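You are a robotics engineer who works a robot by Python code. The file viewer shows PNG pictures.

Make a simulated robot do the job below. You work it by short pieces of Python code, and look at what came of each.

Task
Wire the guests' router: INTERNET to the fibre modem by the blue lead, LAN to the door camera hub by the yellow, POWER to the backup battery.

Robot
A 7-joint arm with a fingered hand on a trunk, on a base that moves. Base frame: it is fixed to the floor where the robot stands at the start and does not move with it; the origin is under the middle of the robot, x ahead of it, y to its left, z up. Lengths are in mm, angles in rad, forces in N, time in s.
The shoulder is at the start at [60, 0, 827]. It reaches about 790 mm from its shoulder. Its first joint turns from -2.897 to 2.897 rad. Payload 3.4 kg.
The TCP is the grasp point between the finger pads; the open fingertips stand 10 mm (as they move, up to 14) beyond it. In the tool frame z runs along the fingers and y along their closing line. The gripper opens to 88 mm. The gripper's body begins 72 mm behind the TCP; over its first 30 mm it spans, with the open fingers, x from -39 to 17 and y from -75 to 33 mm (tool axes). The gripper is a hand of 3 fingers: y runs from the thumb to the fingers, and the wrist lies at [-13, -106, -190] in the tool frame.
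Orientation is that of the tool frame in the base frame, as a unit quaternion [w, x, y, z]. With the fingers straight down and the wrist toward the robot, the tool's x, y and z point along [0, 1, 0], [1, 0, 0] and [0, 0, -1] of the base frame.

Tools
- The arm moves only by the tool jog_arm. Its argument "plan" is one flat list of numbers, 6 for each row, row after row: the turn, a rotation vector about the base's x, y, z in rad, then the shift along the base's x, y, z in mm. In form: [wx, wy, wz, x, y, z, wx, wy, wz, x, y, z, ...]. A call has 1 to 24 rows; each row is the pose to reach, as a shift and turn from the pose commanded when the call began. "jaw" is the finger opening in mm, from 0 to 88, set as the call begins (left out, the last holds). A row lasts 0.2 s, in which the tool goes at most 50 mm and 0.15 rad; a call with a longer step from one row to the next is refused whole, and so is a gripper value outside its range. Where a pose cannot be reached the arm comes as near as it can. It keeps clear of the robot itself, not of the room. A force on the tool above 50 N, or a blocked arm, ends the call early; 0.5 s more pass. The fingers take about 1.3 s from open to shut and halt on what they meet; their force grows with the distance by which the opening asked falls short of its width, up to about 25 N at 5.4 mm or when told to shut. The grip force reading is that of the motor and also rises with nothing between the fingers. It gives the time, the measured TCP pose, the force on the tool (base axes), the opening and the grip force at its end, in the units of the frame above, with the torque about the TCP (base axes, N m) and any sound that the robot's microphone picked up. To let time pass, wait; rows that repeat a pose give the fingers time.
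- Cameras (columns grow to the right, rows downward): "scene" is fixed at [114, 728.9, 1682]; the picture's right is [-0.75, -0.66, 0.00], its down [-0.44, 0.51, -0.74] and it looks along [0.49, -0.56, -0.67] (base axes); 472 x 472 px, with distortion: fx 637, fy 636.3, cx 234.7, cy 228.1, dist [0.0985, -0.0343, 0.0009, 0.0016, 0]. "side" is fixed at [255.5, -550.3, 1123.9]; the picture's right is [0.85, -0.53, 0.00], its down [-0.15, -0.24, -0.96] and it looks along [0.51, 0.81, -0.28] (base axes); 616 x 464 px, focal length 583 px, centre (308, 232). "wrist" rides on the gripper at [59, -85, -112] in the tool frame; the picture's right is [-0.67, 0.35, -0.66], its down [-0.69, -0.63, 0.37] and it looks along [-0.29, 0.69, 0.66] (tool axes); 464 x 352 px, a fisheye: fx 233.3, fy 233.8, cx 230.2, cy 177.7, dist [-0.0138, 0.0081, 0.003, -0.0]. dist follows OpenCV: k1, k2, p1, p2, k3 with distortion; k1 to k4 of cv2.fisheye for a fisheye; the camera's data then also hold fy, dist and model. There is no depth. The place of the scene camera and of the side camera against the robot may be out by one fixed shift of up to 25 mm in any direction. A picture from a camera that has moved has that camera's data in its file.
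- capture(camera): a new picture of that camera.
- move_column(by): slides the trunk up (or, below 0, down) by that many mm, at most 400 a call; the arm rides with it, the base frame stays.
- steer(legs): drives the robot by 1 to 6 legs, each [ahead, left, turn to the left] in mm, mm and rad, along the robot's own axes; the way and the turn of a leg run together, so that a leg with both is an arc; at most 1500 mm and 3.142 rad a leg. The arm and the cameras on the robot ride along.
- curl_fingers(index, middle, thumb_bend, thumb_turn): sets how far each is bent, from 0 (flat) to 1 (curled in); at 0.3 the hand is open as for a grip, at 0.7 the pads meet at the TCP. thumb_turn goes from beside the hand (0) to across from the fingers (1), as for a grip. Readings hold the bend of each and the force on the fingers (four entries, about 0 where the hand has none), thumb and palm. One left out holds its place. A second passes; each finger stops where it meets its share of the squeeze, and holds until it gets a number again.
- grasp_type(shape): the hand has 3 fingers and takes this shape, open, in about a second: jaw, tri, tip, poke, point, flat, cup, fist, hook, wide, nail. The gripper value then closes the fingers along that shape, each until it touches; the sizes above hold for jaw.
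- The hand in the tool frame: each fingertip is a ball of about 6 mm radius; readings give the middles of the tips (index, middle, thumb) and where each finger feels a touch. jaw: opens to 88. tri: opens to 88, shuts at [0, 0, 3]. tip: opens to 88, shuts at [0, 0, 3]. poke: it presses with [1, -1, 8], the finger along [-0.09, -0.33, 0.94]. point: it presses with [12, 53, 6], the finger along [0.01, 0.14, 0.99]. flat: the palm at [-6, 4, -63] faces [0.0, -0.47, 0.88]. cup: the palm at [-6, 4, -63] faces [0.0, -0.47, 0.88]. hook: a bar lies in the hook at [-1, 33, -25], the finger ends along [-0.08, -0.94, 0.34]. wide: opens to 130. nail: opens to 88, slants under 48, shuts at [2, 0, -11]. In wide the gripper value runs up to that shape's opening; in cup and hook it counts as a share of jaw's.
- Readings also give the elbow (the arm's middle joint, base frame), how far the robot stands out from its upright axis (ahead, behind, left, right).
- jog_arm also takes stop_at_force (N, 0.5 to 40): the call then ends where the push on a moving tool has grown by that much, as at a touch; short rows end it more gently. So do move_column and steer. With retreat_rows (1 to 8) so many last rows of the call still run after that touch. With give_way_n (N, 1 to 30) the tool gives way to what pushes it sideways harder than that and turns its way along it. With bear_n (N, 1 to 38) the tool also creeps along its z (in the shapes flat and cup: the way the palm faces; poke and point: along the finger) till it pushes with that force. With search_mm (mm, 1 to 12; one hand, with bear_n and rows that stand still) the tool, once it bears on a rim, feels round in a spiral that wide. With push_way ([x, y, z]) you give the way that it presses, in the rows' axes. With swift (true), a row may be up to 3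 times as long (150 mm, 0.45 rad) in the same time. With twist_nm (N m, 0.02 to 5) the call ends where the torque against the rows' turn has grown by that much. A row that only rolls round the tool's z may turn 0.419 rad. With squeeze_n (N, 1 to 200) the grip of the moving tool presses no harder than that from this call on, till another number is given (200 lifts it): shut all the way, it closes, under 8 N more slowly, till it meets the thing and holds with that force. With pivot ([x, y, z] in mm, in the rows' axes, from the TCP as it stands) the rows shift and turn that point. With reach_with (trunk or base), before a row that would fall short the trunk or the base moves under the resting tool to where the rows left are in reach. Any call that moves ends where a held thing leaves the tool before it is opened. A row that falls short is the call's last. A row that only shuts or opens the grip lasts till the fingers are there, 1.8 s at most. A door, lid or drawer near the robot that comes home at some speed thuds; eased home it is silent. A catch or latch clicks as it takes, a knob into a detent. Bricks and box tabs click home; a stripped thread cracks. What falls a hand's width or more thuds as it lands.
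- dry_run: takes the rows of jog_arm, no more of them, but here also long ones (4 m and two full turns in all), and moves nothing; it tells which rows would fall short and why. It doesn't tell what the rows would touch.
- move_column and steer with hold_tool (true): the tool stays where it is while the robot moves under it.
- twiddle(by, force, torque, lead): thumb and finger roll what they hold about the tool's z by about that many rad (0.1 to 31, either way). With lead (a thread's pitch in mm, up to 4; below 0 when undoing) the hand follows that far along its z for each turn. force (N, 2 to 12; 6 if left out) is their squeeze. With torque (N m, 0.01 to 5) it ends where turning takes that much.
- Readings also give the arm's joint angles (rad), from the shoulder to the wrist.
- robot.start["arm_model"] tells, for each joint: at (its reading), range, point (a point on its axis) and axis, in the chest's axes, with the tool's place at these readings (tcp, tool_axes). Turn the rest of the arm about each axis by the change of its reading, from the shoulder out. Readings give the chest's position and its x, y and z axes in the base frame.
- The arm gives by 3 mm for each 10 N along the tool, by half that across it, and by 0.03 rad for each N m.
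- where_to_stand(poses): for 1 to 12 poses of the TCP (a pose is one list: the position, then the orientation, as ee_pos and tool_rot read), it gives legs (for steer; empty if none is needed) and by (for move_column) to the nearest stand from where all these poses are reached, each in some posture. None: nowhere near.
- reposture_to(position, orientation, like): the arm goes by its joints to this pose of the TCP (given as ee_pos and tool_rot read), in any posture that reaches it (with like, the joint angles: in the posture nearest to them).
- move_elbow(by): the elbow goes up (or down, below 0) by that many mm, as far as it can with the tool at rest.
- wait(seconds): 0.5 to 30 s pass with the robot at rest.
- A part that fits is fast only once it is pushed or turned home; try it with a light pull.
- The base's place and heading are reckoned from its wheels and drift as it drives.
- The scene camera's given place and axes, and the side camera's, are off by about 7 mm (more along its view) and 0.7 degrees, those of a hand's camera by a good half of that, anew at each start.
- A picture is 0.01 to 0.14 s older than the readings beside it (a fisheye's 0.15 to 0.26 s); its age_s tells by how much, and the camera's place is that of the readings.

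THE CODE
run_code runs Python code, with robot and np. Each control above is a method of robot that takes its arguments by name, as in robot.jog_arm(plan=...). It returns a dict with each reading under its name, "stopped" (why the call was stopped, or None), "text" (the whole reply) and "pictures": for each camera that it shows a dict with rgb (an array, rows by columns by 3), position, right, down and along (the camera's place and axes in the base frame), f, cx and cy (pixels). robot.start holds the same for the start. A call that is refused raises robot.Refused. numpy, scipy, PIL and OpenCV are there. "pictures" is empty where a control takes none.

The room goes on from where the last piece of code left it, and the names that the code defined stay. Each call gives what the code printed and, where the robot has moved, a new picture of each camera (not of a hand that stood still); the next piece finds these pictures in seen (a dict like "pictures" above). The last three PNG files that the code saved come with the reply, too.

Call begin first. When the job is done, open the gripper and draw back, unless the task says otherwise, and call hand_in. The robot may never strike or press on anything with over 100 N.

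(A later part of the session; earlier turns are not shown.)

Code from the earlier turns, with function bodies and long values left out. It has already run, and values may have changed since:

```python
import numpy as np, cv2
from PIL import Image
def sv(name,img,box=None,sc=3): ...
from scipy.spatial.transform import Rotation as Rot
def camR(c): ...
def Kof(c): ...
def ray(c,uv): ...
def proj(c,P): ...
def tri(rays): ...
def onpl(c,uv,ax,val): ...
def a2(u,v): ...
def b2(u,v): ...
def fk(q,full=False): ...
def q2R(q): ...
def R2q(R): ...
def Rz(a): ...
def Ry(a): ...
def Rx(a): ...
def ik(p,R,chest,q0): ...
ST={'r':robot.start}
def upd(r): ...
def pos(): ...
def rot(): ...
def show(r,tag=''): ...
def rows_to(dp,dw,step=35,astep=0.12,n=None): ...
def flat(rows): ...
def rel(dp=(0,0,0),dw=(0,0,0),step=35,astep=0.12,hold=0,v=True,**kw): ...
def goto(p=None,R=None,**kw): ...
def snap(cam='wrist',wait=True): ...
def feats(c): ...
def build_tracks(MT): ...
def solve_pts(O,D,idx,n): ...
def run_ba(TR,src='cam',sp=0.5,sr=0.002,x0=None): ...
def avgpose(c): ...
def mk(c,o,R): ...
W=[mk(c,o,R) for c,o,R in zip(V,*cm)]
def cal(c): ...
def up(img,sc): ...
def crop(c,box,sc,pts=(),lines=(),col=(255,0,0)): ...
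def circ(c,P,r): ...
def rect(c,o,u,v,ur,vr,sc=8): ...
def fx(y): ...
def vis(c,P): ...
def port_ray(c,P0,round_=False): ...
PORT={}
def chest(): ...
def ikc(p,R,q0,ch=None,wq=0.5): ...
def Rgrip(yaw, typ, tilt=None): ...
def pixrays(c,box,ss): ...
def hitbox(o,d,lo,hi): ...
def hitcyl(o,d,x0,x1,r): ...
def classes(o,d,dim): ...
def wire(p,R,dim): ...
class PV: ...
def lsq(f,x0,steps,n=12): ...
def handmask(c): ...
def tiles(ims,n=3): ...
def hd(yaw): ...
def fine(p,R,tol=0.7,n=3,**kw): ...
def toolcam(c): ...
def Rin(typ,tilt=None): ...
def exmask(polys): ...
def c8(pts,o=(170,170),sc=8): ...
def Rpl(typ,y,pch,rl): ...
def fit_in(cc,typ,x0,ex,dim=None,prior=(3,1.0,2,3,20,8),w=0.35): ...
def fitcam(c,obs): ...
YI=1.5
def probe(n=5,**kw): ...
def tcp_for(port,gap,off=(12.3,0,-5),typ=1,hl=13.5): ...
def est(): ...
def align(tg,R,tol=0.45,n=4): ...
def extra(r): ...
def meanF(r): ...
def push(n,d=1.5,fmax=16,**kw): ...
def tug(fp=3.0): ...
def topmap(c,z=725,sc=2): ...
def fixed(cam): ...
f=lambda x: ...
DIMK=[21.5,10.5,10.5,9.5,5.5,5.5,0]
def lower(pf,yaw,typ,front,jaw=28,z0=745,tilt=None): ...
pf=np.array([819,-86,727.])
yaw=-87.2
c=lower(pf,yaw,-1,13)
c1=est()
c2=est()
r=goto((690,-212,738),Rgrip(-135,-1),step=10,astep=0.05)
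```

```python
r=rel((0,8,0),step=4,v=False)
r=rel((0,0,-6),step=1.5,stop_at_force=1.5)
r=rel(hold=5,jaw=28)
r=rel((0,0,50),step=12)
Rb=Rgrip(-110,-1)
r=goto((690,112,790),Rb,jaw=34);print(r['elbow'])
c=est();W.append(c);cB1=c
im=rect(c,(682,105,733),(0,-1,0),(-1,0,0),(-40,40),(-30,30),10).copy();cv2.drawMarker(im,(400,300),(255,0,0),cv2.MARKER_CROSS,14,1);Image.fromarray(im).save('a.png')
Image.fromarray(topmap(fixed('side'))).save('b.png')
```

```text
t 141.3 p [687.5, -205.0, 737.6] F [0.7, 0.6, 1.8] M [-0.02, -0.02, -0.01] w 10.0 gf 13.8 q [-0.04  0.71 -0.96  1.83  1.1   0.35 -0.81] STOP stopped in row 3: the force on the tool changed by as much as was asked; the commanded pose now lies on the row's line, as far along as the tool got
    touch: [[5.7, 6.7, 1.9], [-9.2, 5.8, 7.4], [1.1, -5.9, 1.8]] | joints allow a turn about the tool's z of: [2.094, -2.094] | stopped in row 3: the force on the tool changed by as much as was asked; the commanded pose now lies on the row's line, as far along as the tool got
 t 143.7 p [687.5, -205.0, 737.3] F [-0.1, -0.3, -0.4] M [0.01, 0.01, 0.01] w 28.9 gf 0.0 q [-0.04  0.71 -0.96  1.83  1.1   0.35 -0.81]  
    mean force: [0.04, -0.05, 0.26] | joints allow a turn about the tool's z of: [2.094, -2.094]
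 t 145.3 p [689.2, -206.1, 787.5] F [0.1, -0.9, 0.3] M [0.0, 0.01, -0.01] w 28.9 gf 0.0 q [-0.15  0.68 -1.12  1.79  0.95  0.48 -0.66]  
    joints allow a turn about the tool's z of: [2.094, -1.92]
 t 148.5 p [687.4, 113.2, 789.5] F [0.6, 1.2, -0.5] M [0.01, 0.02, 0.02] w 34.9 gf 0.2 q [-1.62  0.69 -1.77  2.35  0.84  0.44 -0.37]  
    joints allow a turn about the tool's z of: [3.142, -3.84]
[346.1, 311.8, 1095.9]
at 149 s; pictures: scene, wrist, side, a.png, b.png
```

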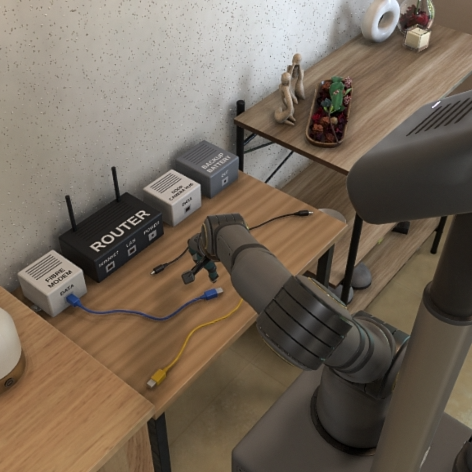

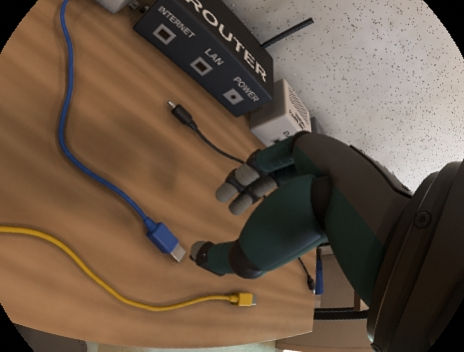

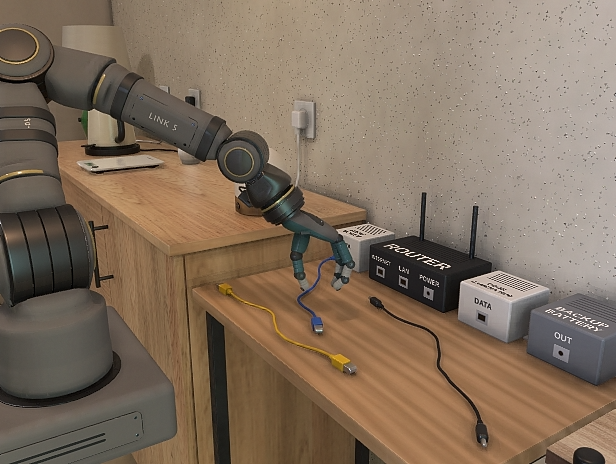

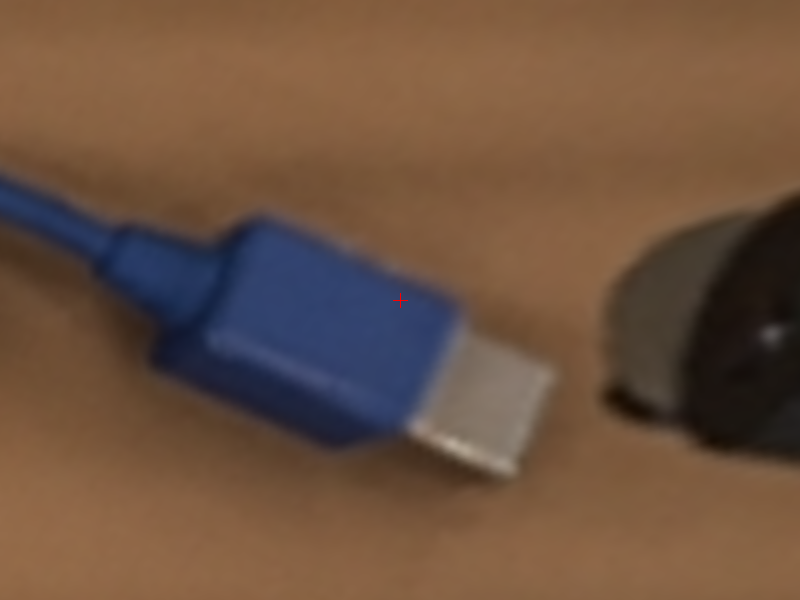

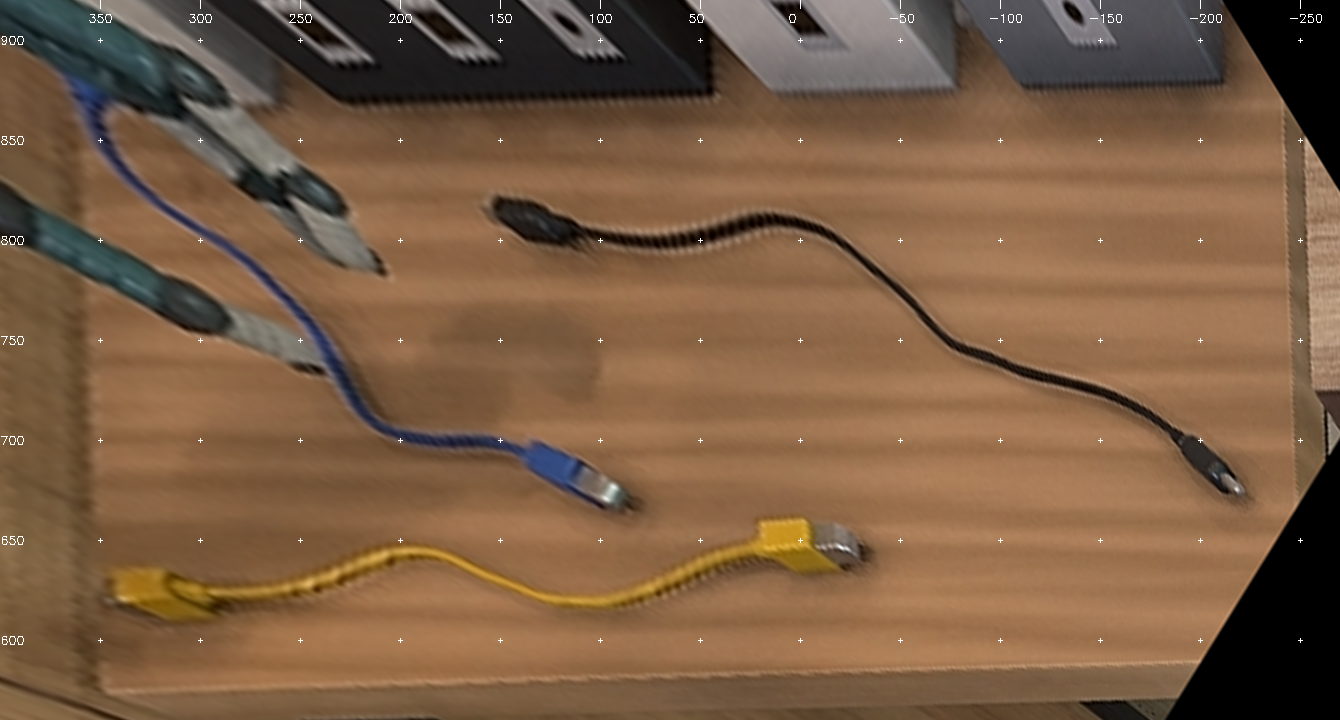

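```python
DIM=[23.3,14.5,11.3,12,12,8]
def fit_table(cs,p0,yaw0,dim,z=727.6,ex=None,sc=10,free=False):
    pvs=[PV(c,np.array([*p0[:2],z]),Rz(yaw0),dim,ex,ss=4) for c in cs]
    f=lambda x:np.concatenate([v.res(np.array([x[0],x[1],z]),Rz(x[2]),dim) for v in pvs])
    x,e=lsq(f,[*p0[:2],yaw0],[.3,.3,1.5],n=10);p=np.array([x[0],x[1],z]);print('plug',p,x[2],e)
    Image.fromarray(tiles([crop(v.c,v.box,sc,[],wire(p,Rz(x[2]),dim),(0,255,0)) for v in pvs],len(pvs))).save('a.png');return p,x[2]
THUMB=exmask([[(188,240),(240,240),(240,290),(186,290),(186,256)]])
pf,yaw=fit_table([cB1],(677,100),-114,DIM,ex=THUMB)
def dry(path):
    rows=[];p0,R0=pos(),rot()
    for p,R in path: rows.append(list(Rot.from_matrix(R@R0.T).as_rotvec())+list(np.array(p)-p0))
    print(robot.dry_run(plan=flat(rows))['text'])
dry([((684,114,732),Rgrip(yaw,-1)),((684,114,760),Rgrip(yaw,-1)),((750,130,770),Rgrip(-60,-1)),((800,185,760),Rgrip(-15,-1)),((857,201,750),Rgrip(1.5,-1))])
```

```text
plug [675.01 101.19 727.6 ] -113.98418752714369 11.235004307292025
every row is in reach
fingertips at the last pose, as now bent (base frame): [[854.0, 224.0, 746.0], [869.0, 225.0, 749.0], [860.0, 179.0, 748.0]]
at 149 s; pictures: scene, wrist, side, a.png
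```

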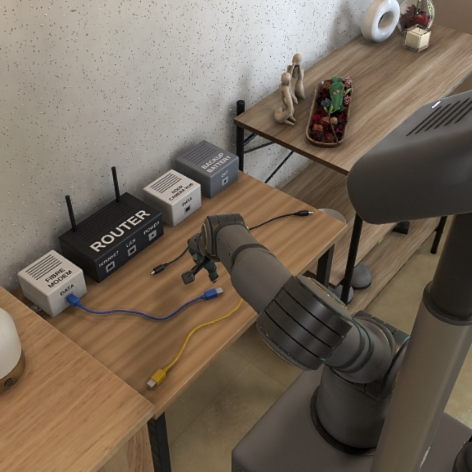

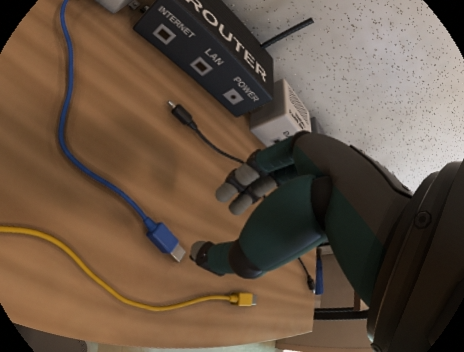

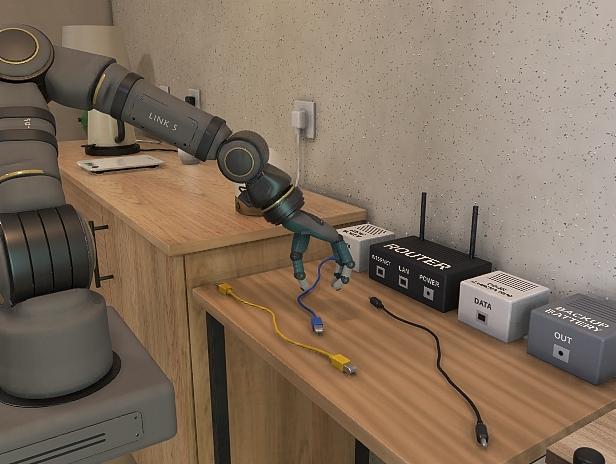

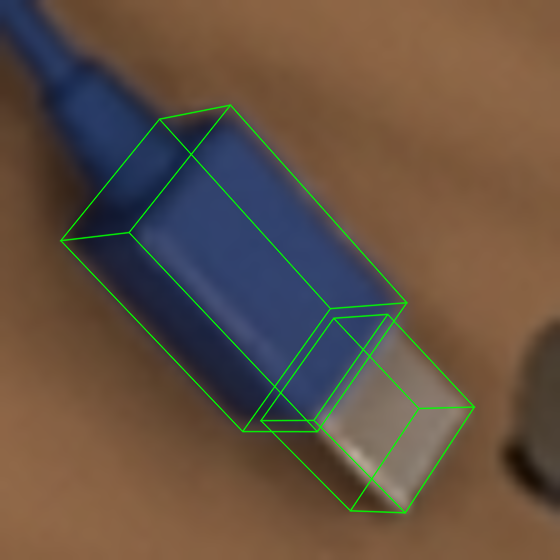

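```python
r=upd(robot.move_elbow(by=60));show(r);print(r['elbow'])
c=lower(pf,yaw,-1,15.8,jaw=32)
def inhand(c,pf,yaw,typ,dim,z=727.6,ex=None):
    p,y=fit_table([c],pf,yaw,dim,z,ex,sc=10)
    G=c['R']@Rin(typ);o=G.T@(p-c['p']);print('offset in grip frame',o,'yaw diff',y-np.degrees(np.arctan2(G[1,0],G[0,0])));return p,y,o
EXO=exmask([[(188,238),(232,238),(240,222),(260,205),(260,290),(186,290),(186,256)],[(212,190),(218,204),(232,216),(260,216),(260,170),(220,170)]])
p,y,o=inhand(c,pf,yaw,-1,DIM,ex=EXO)
```

```text
t 150.8 p [687.5, 113.0, 789.5] F [0.4, -0.5, -0.6] M [0.0, 0.0, 0.0] w 34.9 gf 0.0 q [-2.17  0.14 -2.16  2.35 -0.68  0.39  0.92]  
[335.9, 180.6, 1155.5]
above [681.01 115.55 743.74] [681.43 115.63 745.  ]
 t 158.1 p [681.1, 115.4, 731.7] F [0.4, 0.6, 3.2] M [-0.02, -0.06, 0.01] w 30.6 gf 0.0 q [-2.14 -0.2  -2.03  2.42 -1.49  0.57  1.72] STOP stopped in row 10: the force on the tool changed by as much as was asked; the commanded pose now lies on the row's line, as far along as the tool got
    touch: [[7.8, 22.6, 10.3], -, -] | joints allow a turn about the tool's z of: [1.92, -0.349] | stopped in row 10: the force on the tool changed by as much as was asked; the commanded pose now lies on the row's line, as far along as the tool got
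[2.2, 0.0, 0.1, 0.0, 0.0, 0.0]
[681.13 115.09 730.63] [-0.66 -0.54  1.52]
plug [674.58 101.27 727.6 ] -114.44421119350245 18.628696019515814
offset in grip frame [15.3  -0.47 -3.  ] yaw diff -0.8304747778519896
at 159 s; pictures: scene, wrist, side, a.png
```

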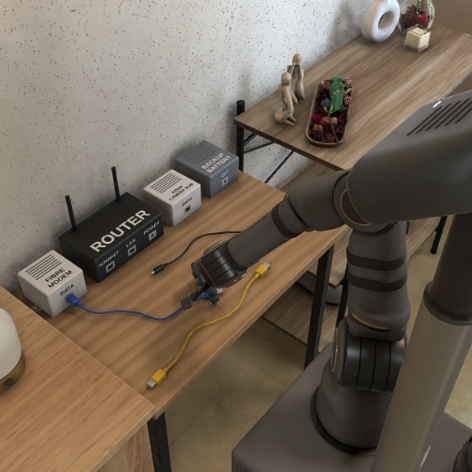

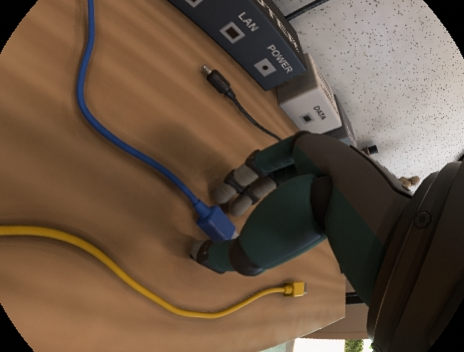

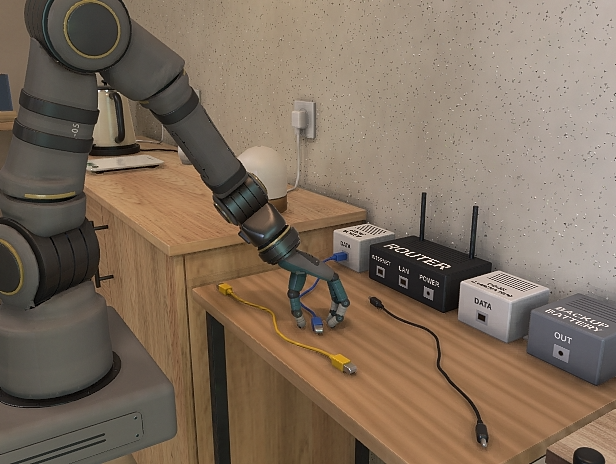

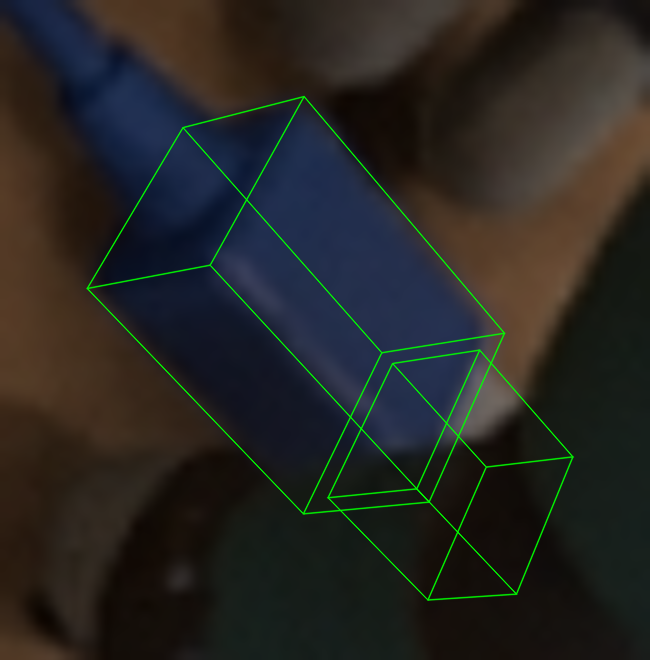

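```python
def grip(sq=15):
    r=rel(hold=4,jaw=20,squeeze_n=sq,v=False)
    r=rel(hold=7,jaw=0,squeeze_n=sq);print(r['finger forces'],r['fingertips'])
rel((0,0,0.4),v=False);grip()
c1=est()
r=rel((0,0,22),step=6)
r=goto((720,120,762),Rgrip(-80,-1),step=12,astep=0.06);print(r['elbow'])
c2=est()
pinR=Rin(-1)@np.array([15.3,0,-3.6])
Image.fromarray(tiles([crop(toolcam(cc),(170,170,270,270),7,[],wire(pinR,Rin(-1),DIM),(0,255,0)) for cc in (c1,c2)],2)).save('a.png')
```

```text
t 162.5 p [682.2, 115.0, 732.9] F [-0.9, 0.5, 0.1] M [-0.01, 0.0, 0.01] w 10.8 gf 14.9 q [-2.13 -0.2  -2.03  2.42 -1.48  0.57  1.71]  
    mean force: [0.31, -0.1, 0.18] | touch: [[6.4, 7.4, 2.6], [-8.8, 7.1, 2.8], [0.5, -8.1, 2.1]] | joints allow a turn about the tool's z of: [1.92, -0.349]
[8.4, 5.0, 0.0, 0.0, 13.6, 0.0] [[5.6, 11.0, 3.6], [-9.1, 11.7, 3.3], [-0.7, -11.1, 1.7]]
 t 164.2 p [681.8, 114.8, 754.2] F [0.1, -0.2, 0.6] M [0.01, 0.0, -0.01] w 10.8 gf 14.9 q [-2.04 -0.06 -1.95  2.4  -1.23  0.49  1.5 ]  
    touch: [[5.3, 7.2, 2.5], [-9.2, 7.9, 2.7], [-0.1, -7.9, 2.5]] | joints allow a turn about the tool's z of: [2.094, -0.175]
 t 166.8 p [719.4, 119.3, 762.9] F [1.3, 0.9, 0.1] M [0.03, 0.01, 0.02] w 11.2 gf 15.1 q [-1.76 -0.24 -1.82  2.3  -1.03  0.21  0.6 ]  
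    touch: [[4.4, 7.4, 2.7], [-8.5, 7.0, 2.9], [0.0, -7.9, 1.9]] | joints allow a turn about the tool's z of: [0.0, -3.491]
[369.9, 86.3, 1143.0]
at 167 s; pictures: scene, wrist, side, a.png
```

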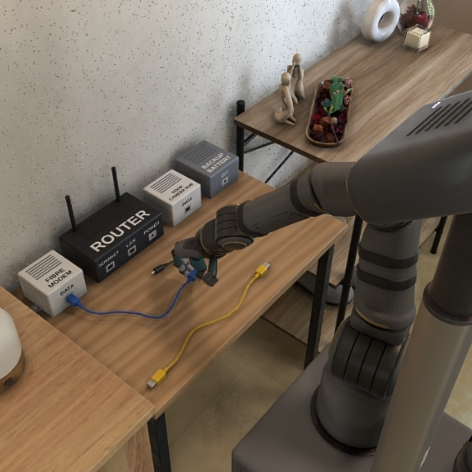

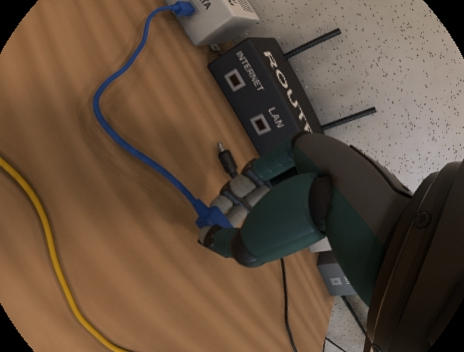

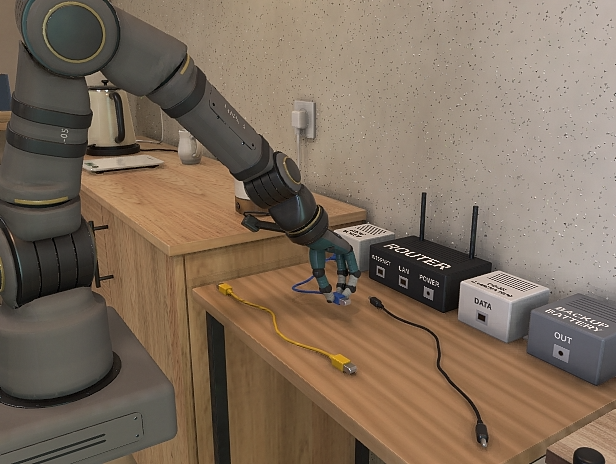

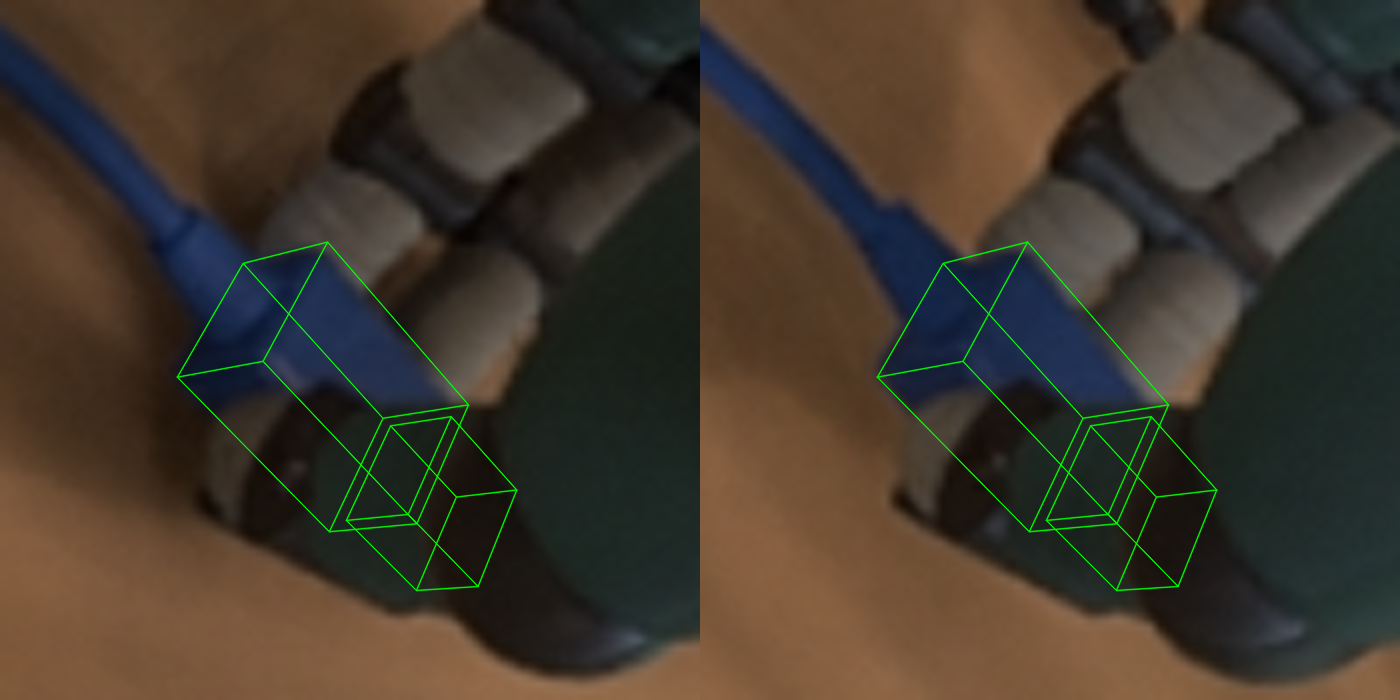

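```python
r=goto((770,150,760),Rgrip(-40,-1),step=12,astep=0.06);print(r['elbow'])
offR=(15.3,0,-3.7)
tg=tcp_for('inet',25,offR)
r=goto(tg+[0,0,4],Rgrip(YI,-1),step=10,astep=0.06,stop_at_force=6);print(r['elbow'],r['finger forces'],r['fingertips'])
c=est();sd=fixed('side');sc_=fixed('scene')
def views(c,typ,off,dim,port,R=None,extra_=None):
    G=c['R']@Rin(typ);p=c['p']+G@np.array(off);Rp=G if R is None else G@R
    wl=wire(p,Rp,dim);sd=fixed('side');uu=proj(sd,p).astype(int);b=(uu[0]-30,uu[1]-24,uu[0]+30,uu[1]+24)
    Image.fromarray(tiles([crop(c,(165,175,275,263),6),crop(c,(165,175,275,263),6,[PORT[port]],wl,(0,255,0)),crop(sd,b,11),crop(sd,b,11,[PORT[port]],wl,(0,255,0))],2)).save('a.png')
views(c,-1,offR,DIM,'inet')
```

```text
t 170.4 p [770.2, 149.7, 757.7] F [-0.8, -0.3, 0.3] M [0.03, 0.01, 0.01] w 10.1 gf 15.4 q [-1.85 -1.04 -1.69  1.96 -1.01  0.63 -0.4 ]  
    touch: [[4.1, 7.1, 2.8], [-8.7, 7.2, 3.4], [0.4, -8.0, 1.4]] | joints allow a turn about the tool's z of: [0.524, -2.618]
[422.0, -59.7, 1021.1]
 t 173.7 p [816.8, 199.9, 755.0] F [0.8, 0.3, -0.3] M [0.02, -0.03, -0.01] w 9.0 gf 15.0 q [-2.28 -1.24 -1.77  1.37 -0.62  1.09 -1.37]  
    touch: [[3.5, 7.1, 2.6], [-10.3, 7.7, 2.1], [-0.7, -8.5, 1.4]] | joints allow a turn about the tool's z of: [1.222, -1.047]
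[511.3, -17.1, 970.4] [9.6, 4.4, 0.1, 0.1, 13.9, 0.1] [[3.7, 8.8, 2.7], [-9.8, 11.2, 3.2], [-1.3, -12.7, 1.8]]
at 174 s; pictures: scene, wrist, side, a.png
```

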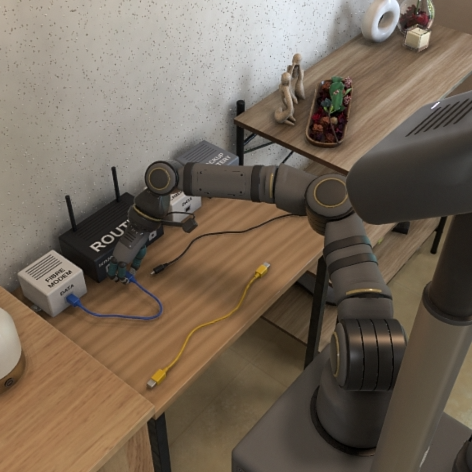

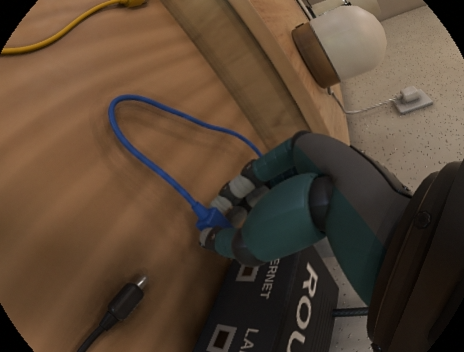

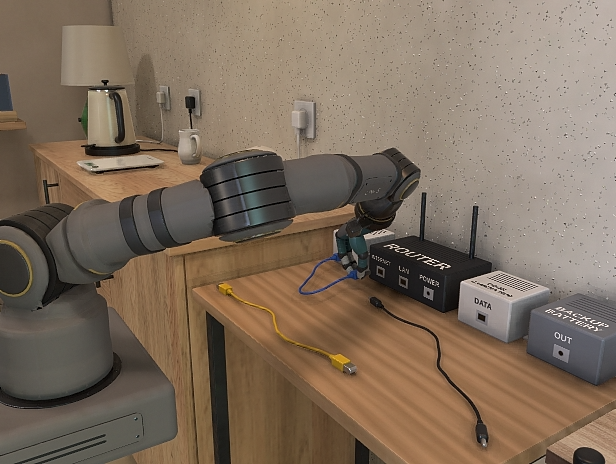

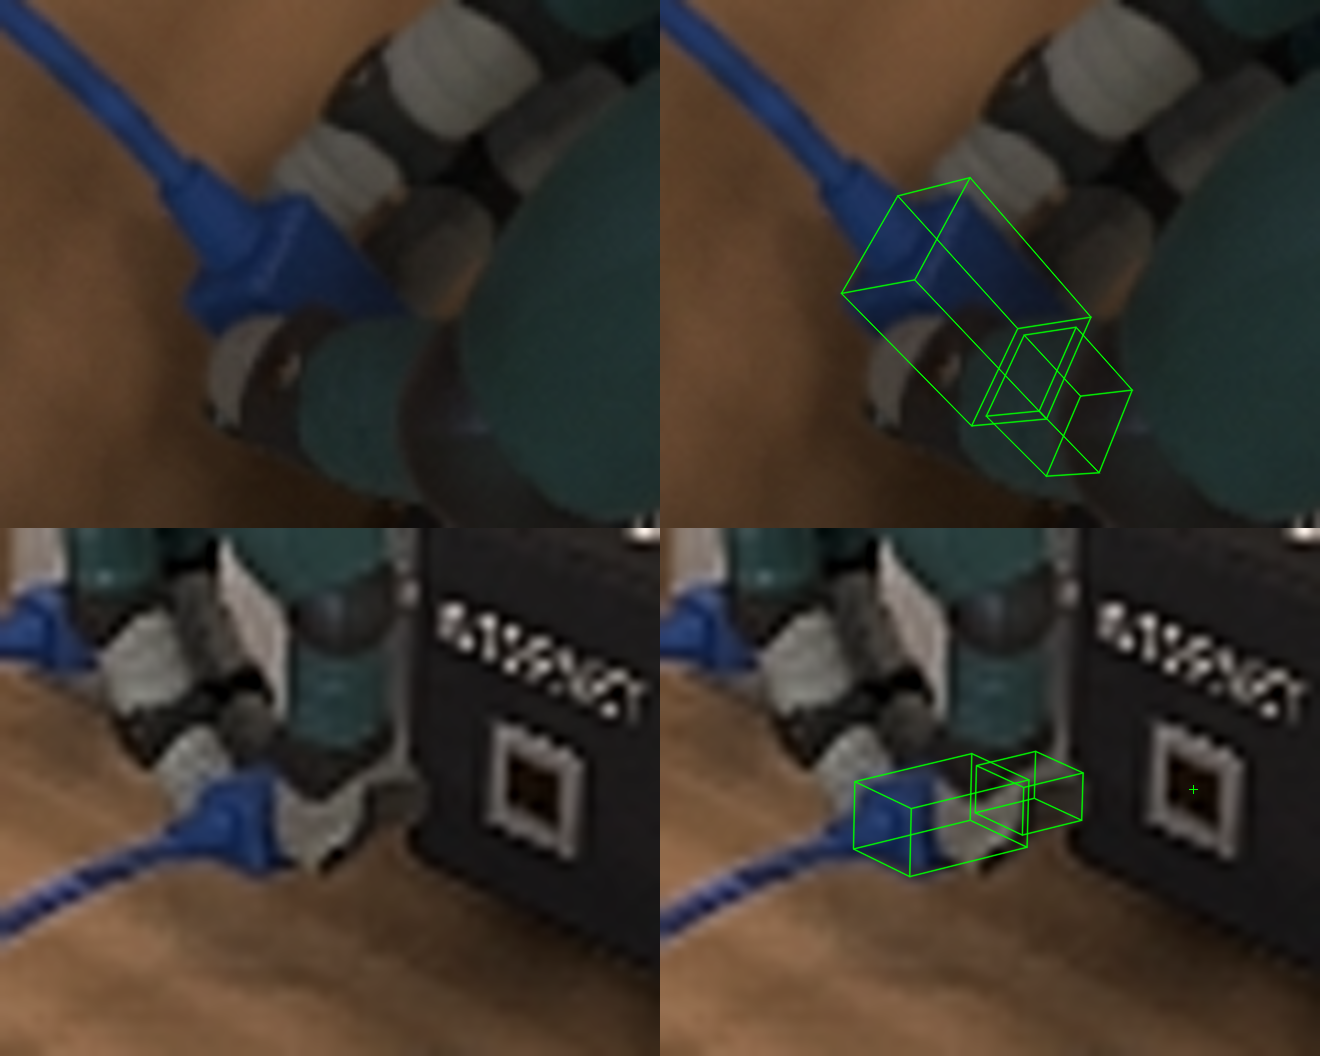

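```python
c6=lambda p:c8(p,(165,175),6)
EXR=exmask([c6([(205,345),(235,312),(300,303),(345,312),(660,312),(660,528),(200,528)]),c6([(255,188),(310,188),(360,245),(415,305),(660,305),(660,0),(270,0)])])
class PV2(PV):
    def __init__(s,c,p,R,dim,excl=None,ss=4,marg=3): PV.__init__(s,c,p,R,dim,excl,ss,marg,xmin=-dim[0]-9)
def fit_in(cc,typ,x0,ex,dim=None,prior=(3,0.5,2,3,8,5),w=0.3,extra_c=None):
    dim=dim or DIM;x0=np.array(x0,float)
    P=lambda x:(Rin(typ)@x[:3],Rpl(typ,*x[3:]))
    v=PV2(toolcam(cc),*P(x0),dim,ex,ss=4)
    f=lambda x:np.r_[v.res(*P(x),dim),w*(x-x0)/np.array(prior)]
    x,e=lsq(f,x0,[.3,.3,.3,1.5,2,2]);return x,e,P(x)
for cc,x0 in ((c1,[15.5,0,-3.7,0,0,0]),(c2,[15.5,0,-3.7,0,0,0]),(c,[17,-0.8,-3.7,0,0,0])):
    x,e,_=fit_in(cc,-1,x0,EXR);print(x,e)
xin=x
views(c,-1,x[:3],DIM,'inet',Rz(x[3])@Ry(-x[4])@Rx(x[5]))
```

```text
[12.42  0.26 -2.28  5.74 -2.64 -4.68] 25.38752253596802
[ 14.05  -0.29  -3.92  -0.88  -0.6  -16.23] 23.625791493056106
[ 15.52  -0.7   -3.96  -0.77   2.55 -12.78] 18.399153441064687
at 174 s; pictures: a.png
```

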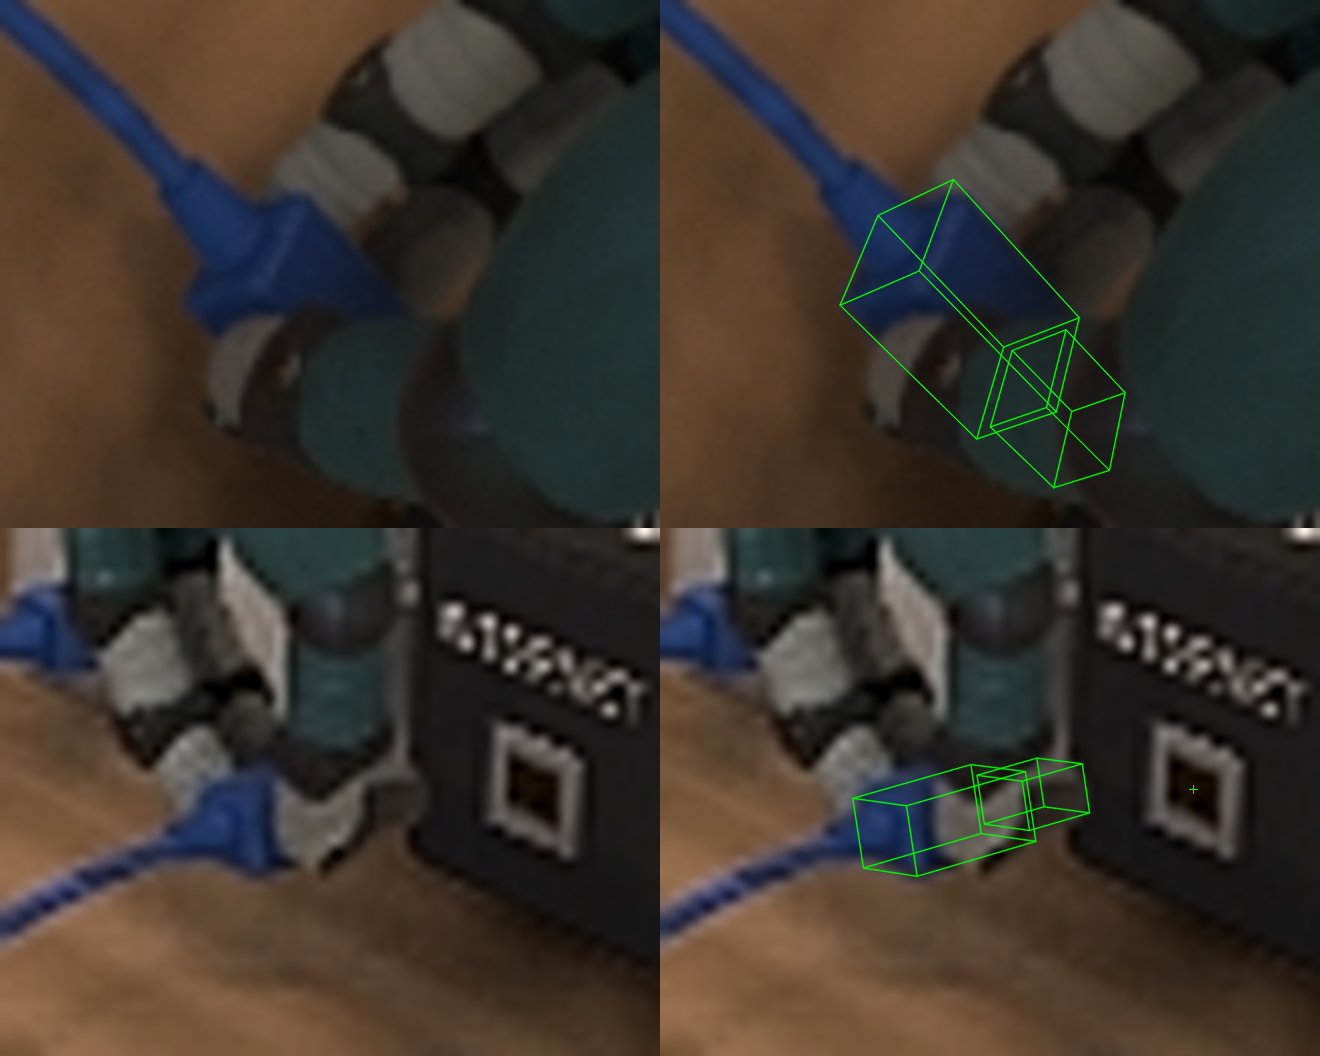

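```python
offR=(16.3,-0.6,-3.7);Rg=Rgrip(YI,-1)
r=goto(tcp_for('inet',6,offR),Rg,step=5,stop_at_force=4,v=False)
c=align(tcp_for('inet',4,offR),Rg)
print('flush at TCP',tcp_for('inet',-13.5,offR))
push(7,d=1.8,fmax=6)
c=est();print(c['p'],ST['r']['fingertips']);views(c,-1,offR,DIM,'inet')
```

```text
err [ 0.66 -1.34  1.25] [-0.41  0.34 -0.07]
  err [ 1.   -1.7  -0.89] [-0.15 -0.12 -0.1 ]
  err [ 0.26  1.05 -0.46] [ 0.34  0.3  -0.11]
  err [-1.87  0.45  1.32] [ 0.02 -0.12 -0.14]
flush at TCP [855.27 201.57 748.43]
[839.4, 201.9, 749.5] [-0.03 -0.31 -0.34] [9.6, 4.4, 0.0, 0.1, 14.1, 0.0] ['touch: [[3.6, 6.7, 2.8], [-10.0, 6.9, 2.6], [-1.0, -7.5, 1.4]]'] []
[841.9, 200.5, 749.3] [-0.15  0.08 -0.35] [9.6, 4.4, 0.1, 0.0, 14.0, 0.0] ['touch: [[4.6, 6.5, 3.0], [-9.5, 6.9, 2.9], [-1.1, -8.0, 1.7]]'] []
[843.6, 201.3, 749.2] [-0.16  0.   -0.02] [9.5, 4.5, 0.0, 0.1, 14.0, 0.1] ['touch: [[3.8, 6.8, 2.8], [-10.8, 7.1, 3.4], [-1.0, -7.3, 2.1]]'] []
[844.9, 202.1, 748.6] [-0.27  0.01 -0.28] [9.5, 4.5, 0.0, 0.1, 14.0, 0.0] ['touch: [[4.6, 7.2, 3.4], [-9.9, 6.9, 2.7], [-0.2, -7.1, 1.8]]'] []
[846.2, 201.7, 749.0] [-0.92  0.76 -0.45] [9.8, 4.7, 0.1, 0.0, 13.9, 0.0] ['touch: [[3.8, 8.0, 2.5], [-10.3, 6.6, 2.5], [-1.5, -8.1, 1.9]]'] []
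[847.1, 202.0, 750.3] [-2.9   0.38  0.38] [8.9, 4.8, 0.0, 0.1, 13.5, 0.0] ['touch: [[4.3, 6.8, 3.5], [-8.2, 7.1, 2.9], [-0.4, -8.6, 1.8]]'] []
[847.0, 201.8, 748.5] [-3.69  0.32  0.49] [9.0, 4.9, 0.0, 0.0, 13.4, 0.1] ['touch: [[4.6, 8.1, 2.6], [-9.5, 7.0, 2.9], [0.4, -8.4, 1.4]]'] []
[847.47 201.65 748.69] [[5.5, 9.6, 2.9], [-8.7, 11.5, 4.0], [0.2, -12.1, 2.9]]
at 189 s; pictures: scene, wrist, side, a.png
```

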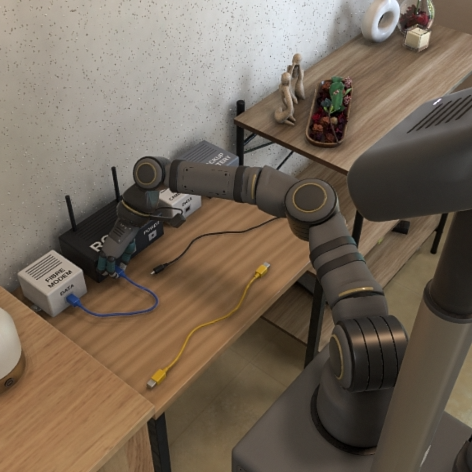

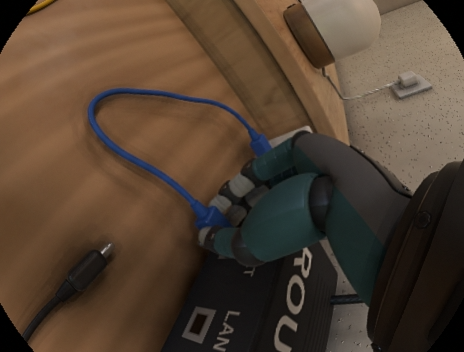

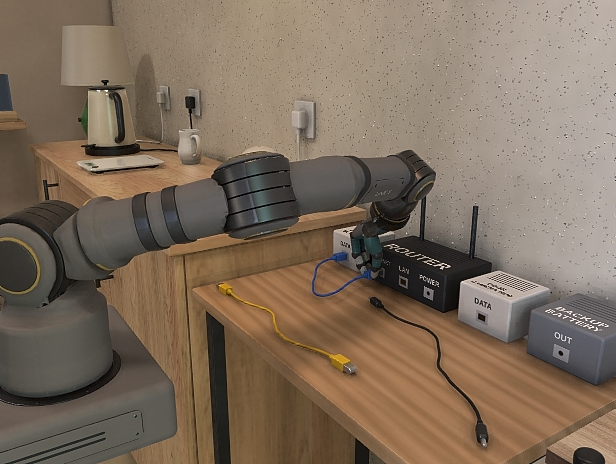

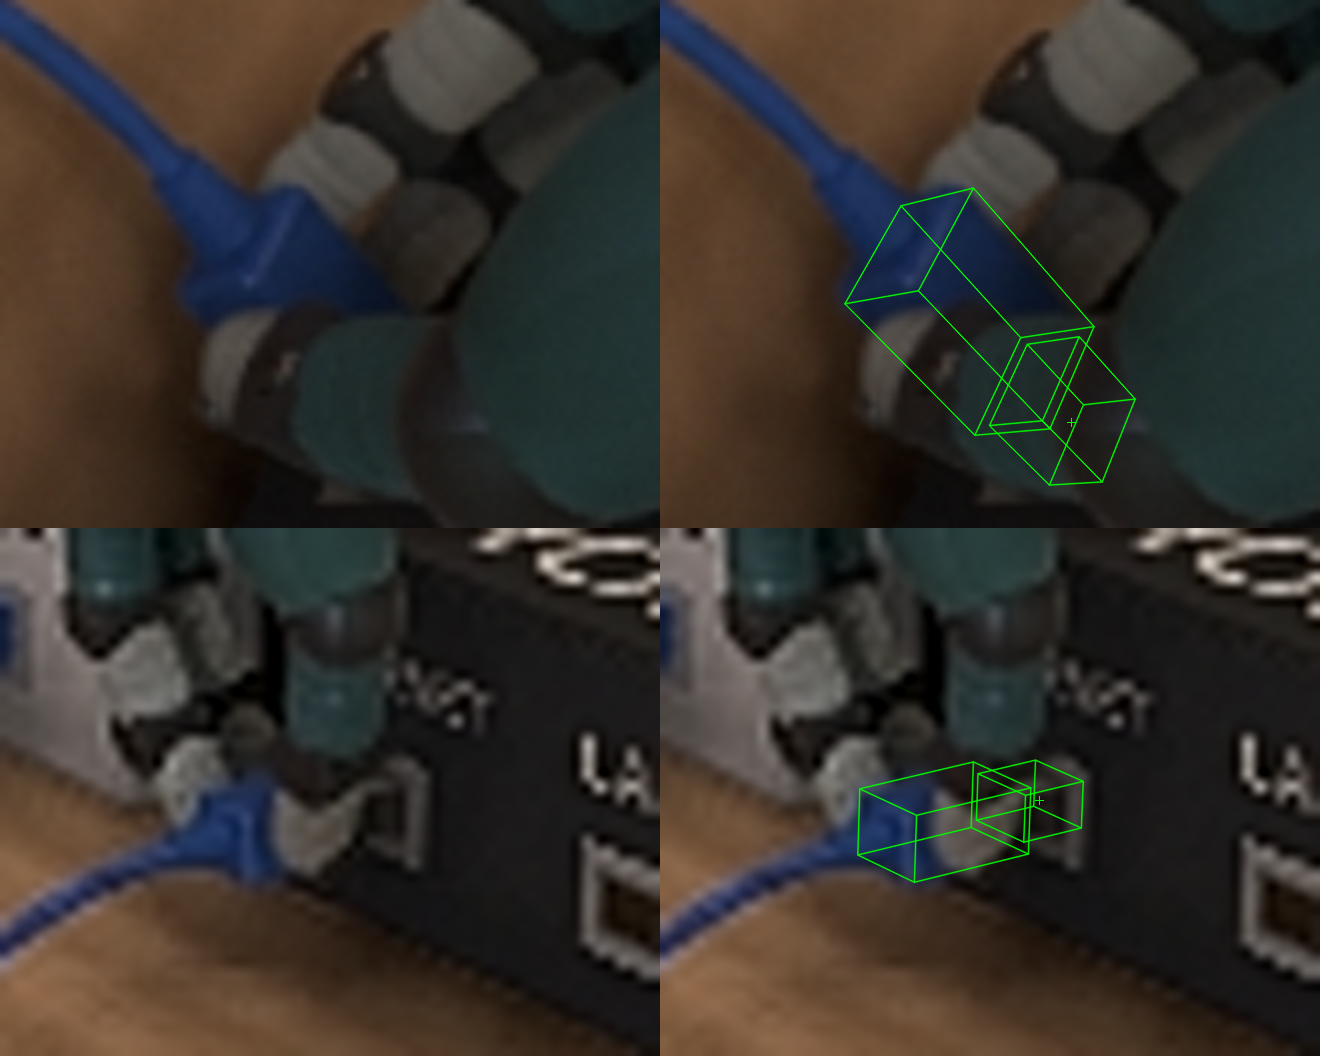

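```python
push(12,d=1.5,fmax=20)
c=est();print(c['p'],ST['r']['fingertips']);views(c,-1,offR,DIM,'inet')
```

```text
[850.4, 200.5, 749.5] [-2.85  0.79  0.32] [9.0, 5.1, 0.0, 0.0, 13.3, 0.0] ['touch: [[4.3, 7.3, 2.8], [-9.1, 7.0, 3.0], [0.2, -8.3, 1.5]]'] []
[851.9, 201.1, 749.1] [-5.43  1.2  -0.21] [9.2, 5.5, 0.0, 0.0, 13.6, 0.0] ['touch: [[5.8, 6.9, 3.1], [-10.3, 6.8, 3.3], [-0.1, -8.8, 1.4]]'] []
[850.9, 200.8, 750.1] [-7.09  0.27  0.1 ] [9.3, 5.2, 0.1, 0.0, 14.0, 0.0] ['touch: [[4.4, 7.5, 3.0], [-10.1, 7.0, 3.6], [-0.6, -8.1, 2.7]]'] []
[852.9, 201.8, 749.4] [-9.78  0.92  0.06] [9.6, 4.4, 0.0, 0.1, 13.6, 0.0] ['touch: [[5.0, 6.8, 2.5], [-9.3, 7.7, 2.9], [-0.1, -8.2, 2.1]]'] []
[854.6, 202.0, 749.9] [-11.58   0.23   0.05] [9.6, 4.4, 0.1, 0.1, 13.9, 0.0] ['touch: [[4.8, 7.3, 3.3], [-9.9, 7.2, 3.9], [0.2, -8.1, 2.1]]'] []
[855.1, 202.2, 749.8] [-12.91  -0.27  -0.58] [9.5, 4.4, 0.0, 0.1, 14.2, 0.0] ['touch: [[5.2, 7.1, 3.0], [-9.7, 7.5, 2.4], [-0.3, -7.9, 2.4]]'] []
[856.9, 201.2, 749.1] [-11.29   0.3    0.35] [8.8, 7.0, 0.0, 0.1, 14.1, 0.1] ['touch: [[5.0, 7.2, 2.9], [-11.8, 6.8, 3.5], [-0.2, -8.4, 2.0]]'] []
[856.9, 203.1, 748.1] [-13.55  -0.58   1.2 ] [8.5, 9.7, 0.0, 0.0, 14.3, 0.1] ['touch: [[4.8, 8.1, 3.7], [-11.3, 7.8, 2.8], [0.3, -7.6, 1.4]]'] ['heard: snap']
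[856.22 203.12 748.63] [[5.5, 9.3, 2.5], [-10.2, 10.1, 3.6], [0.1, -12.6, 1.7]]
at 199 s; pictures: scene, wrist, side, a.png
```

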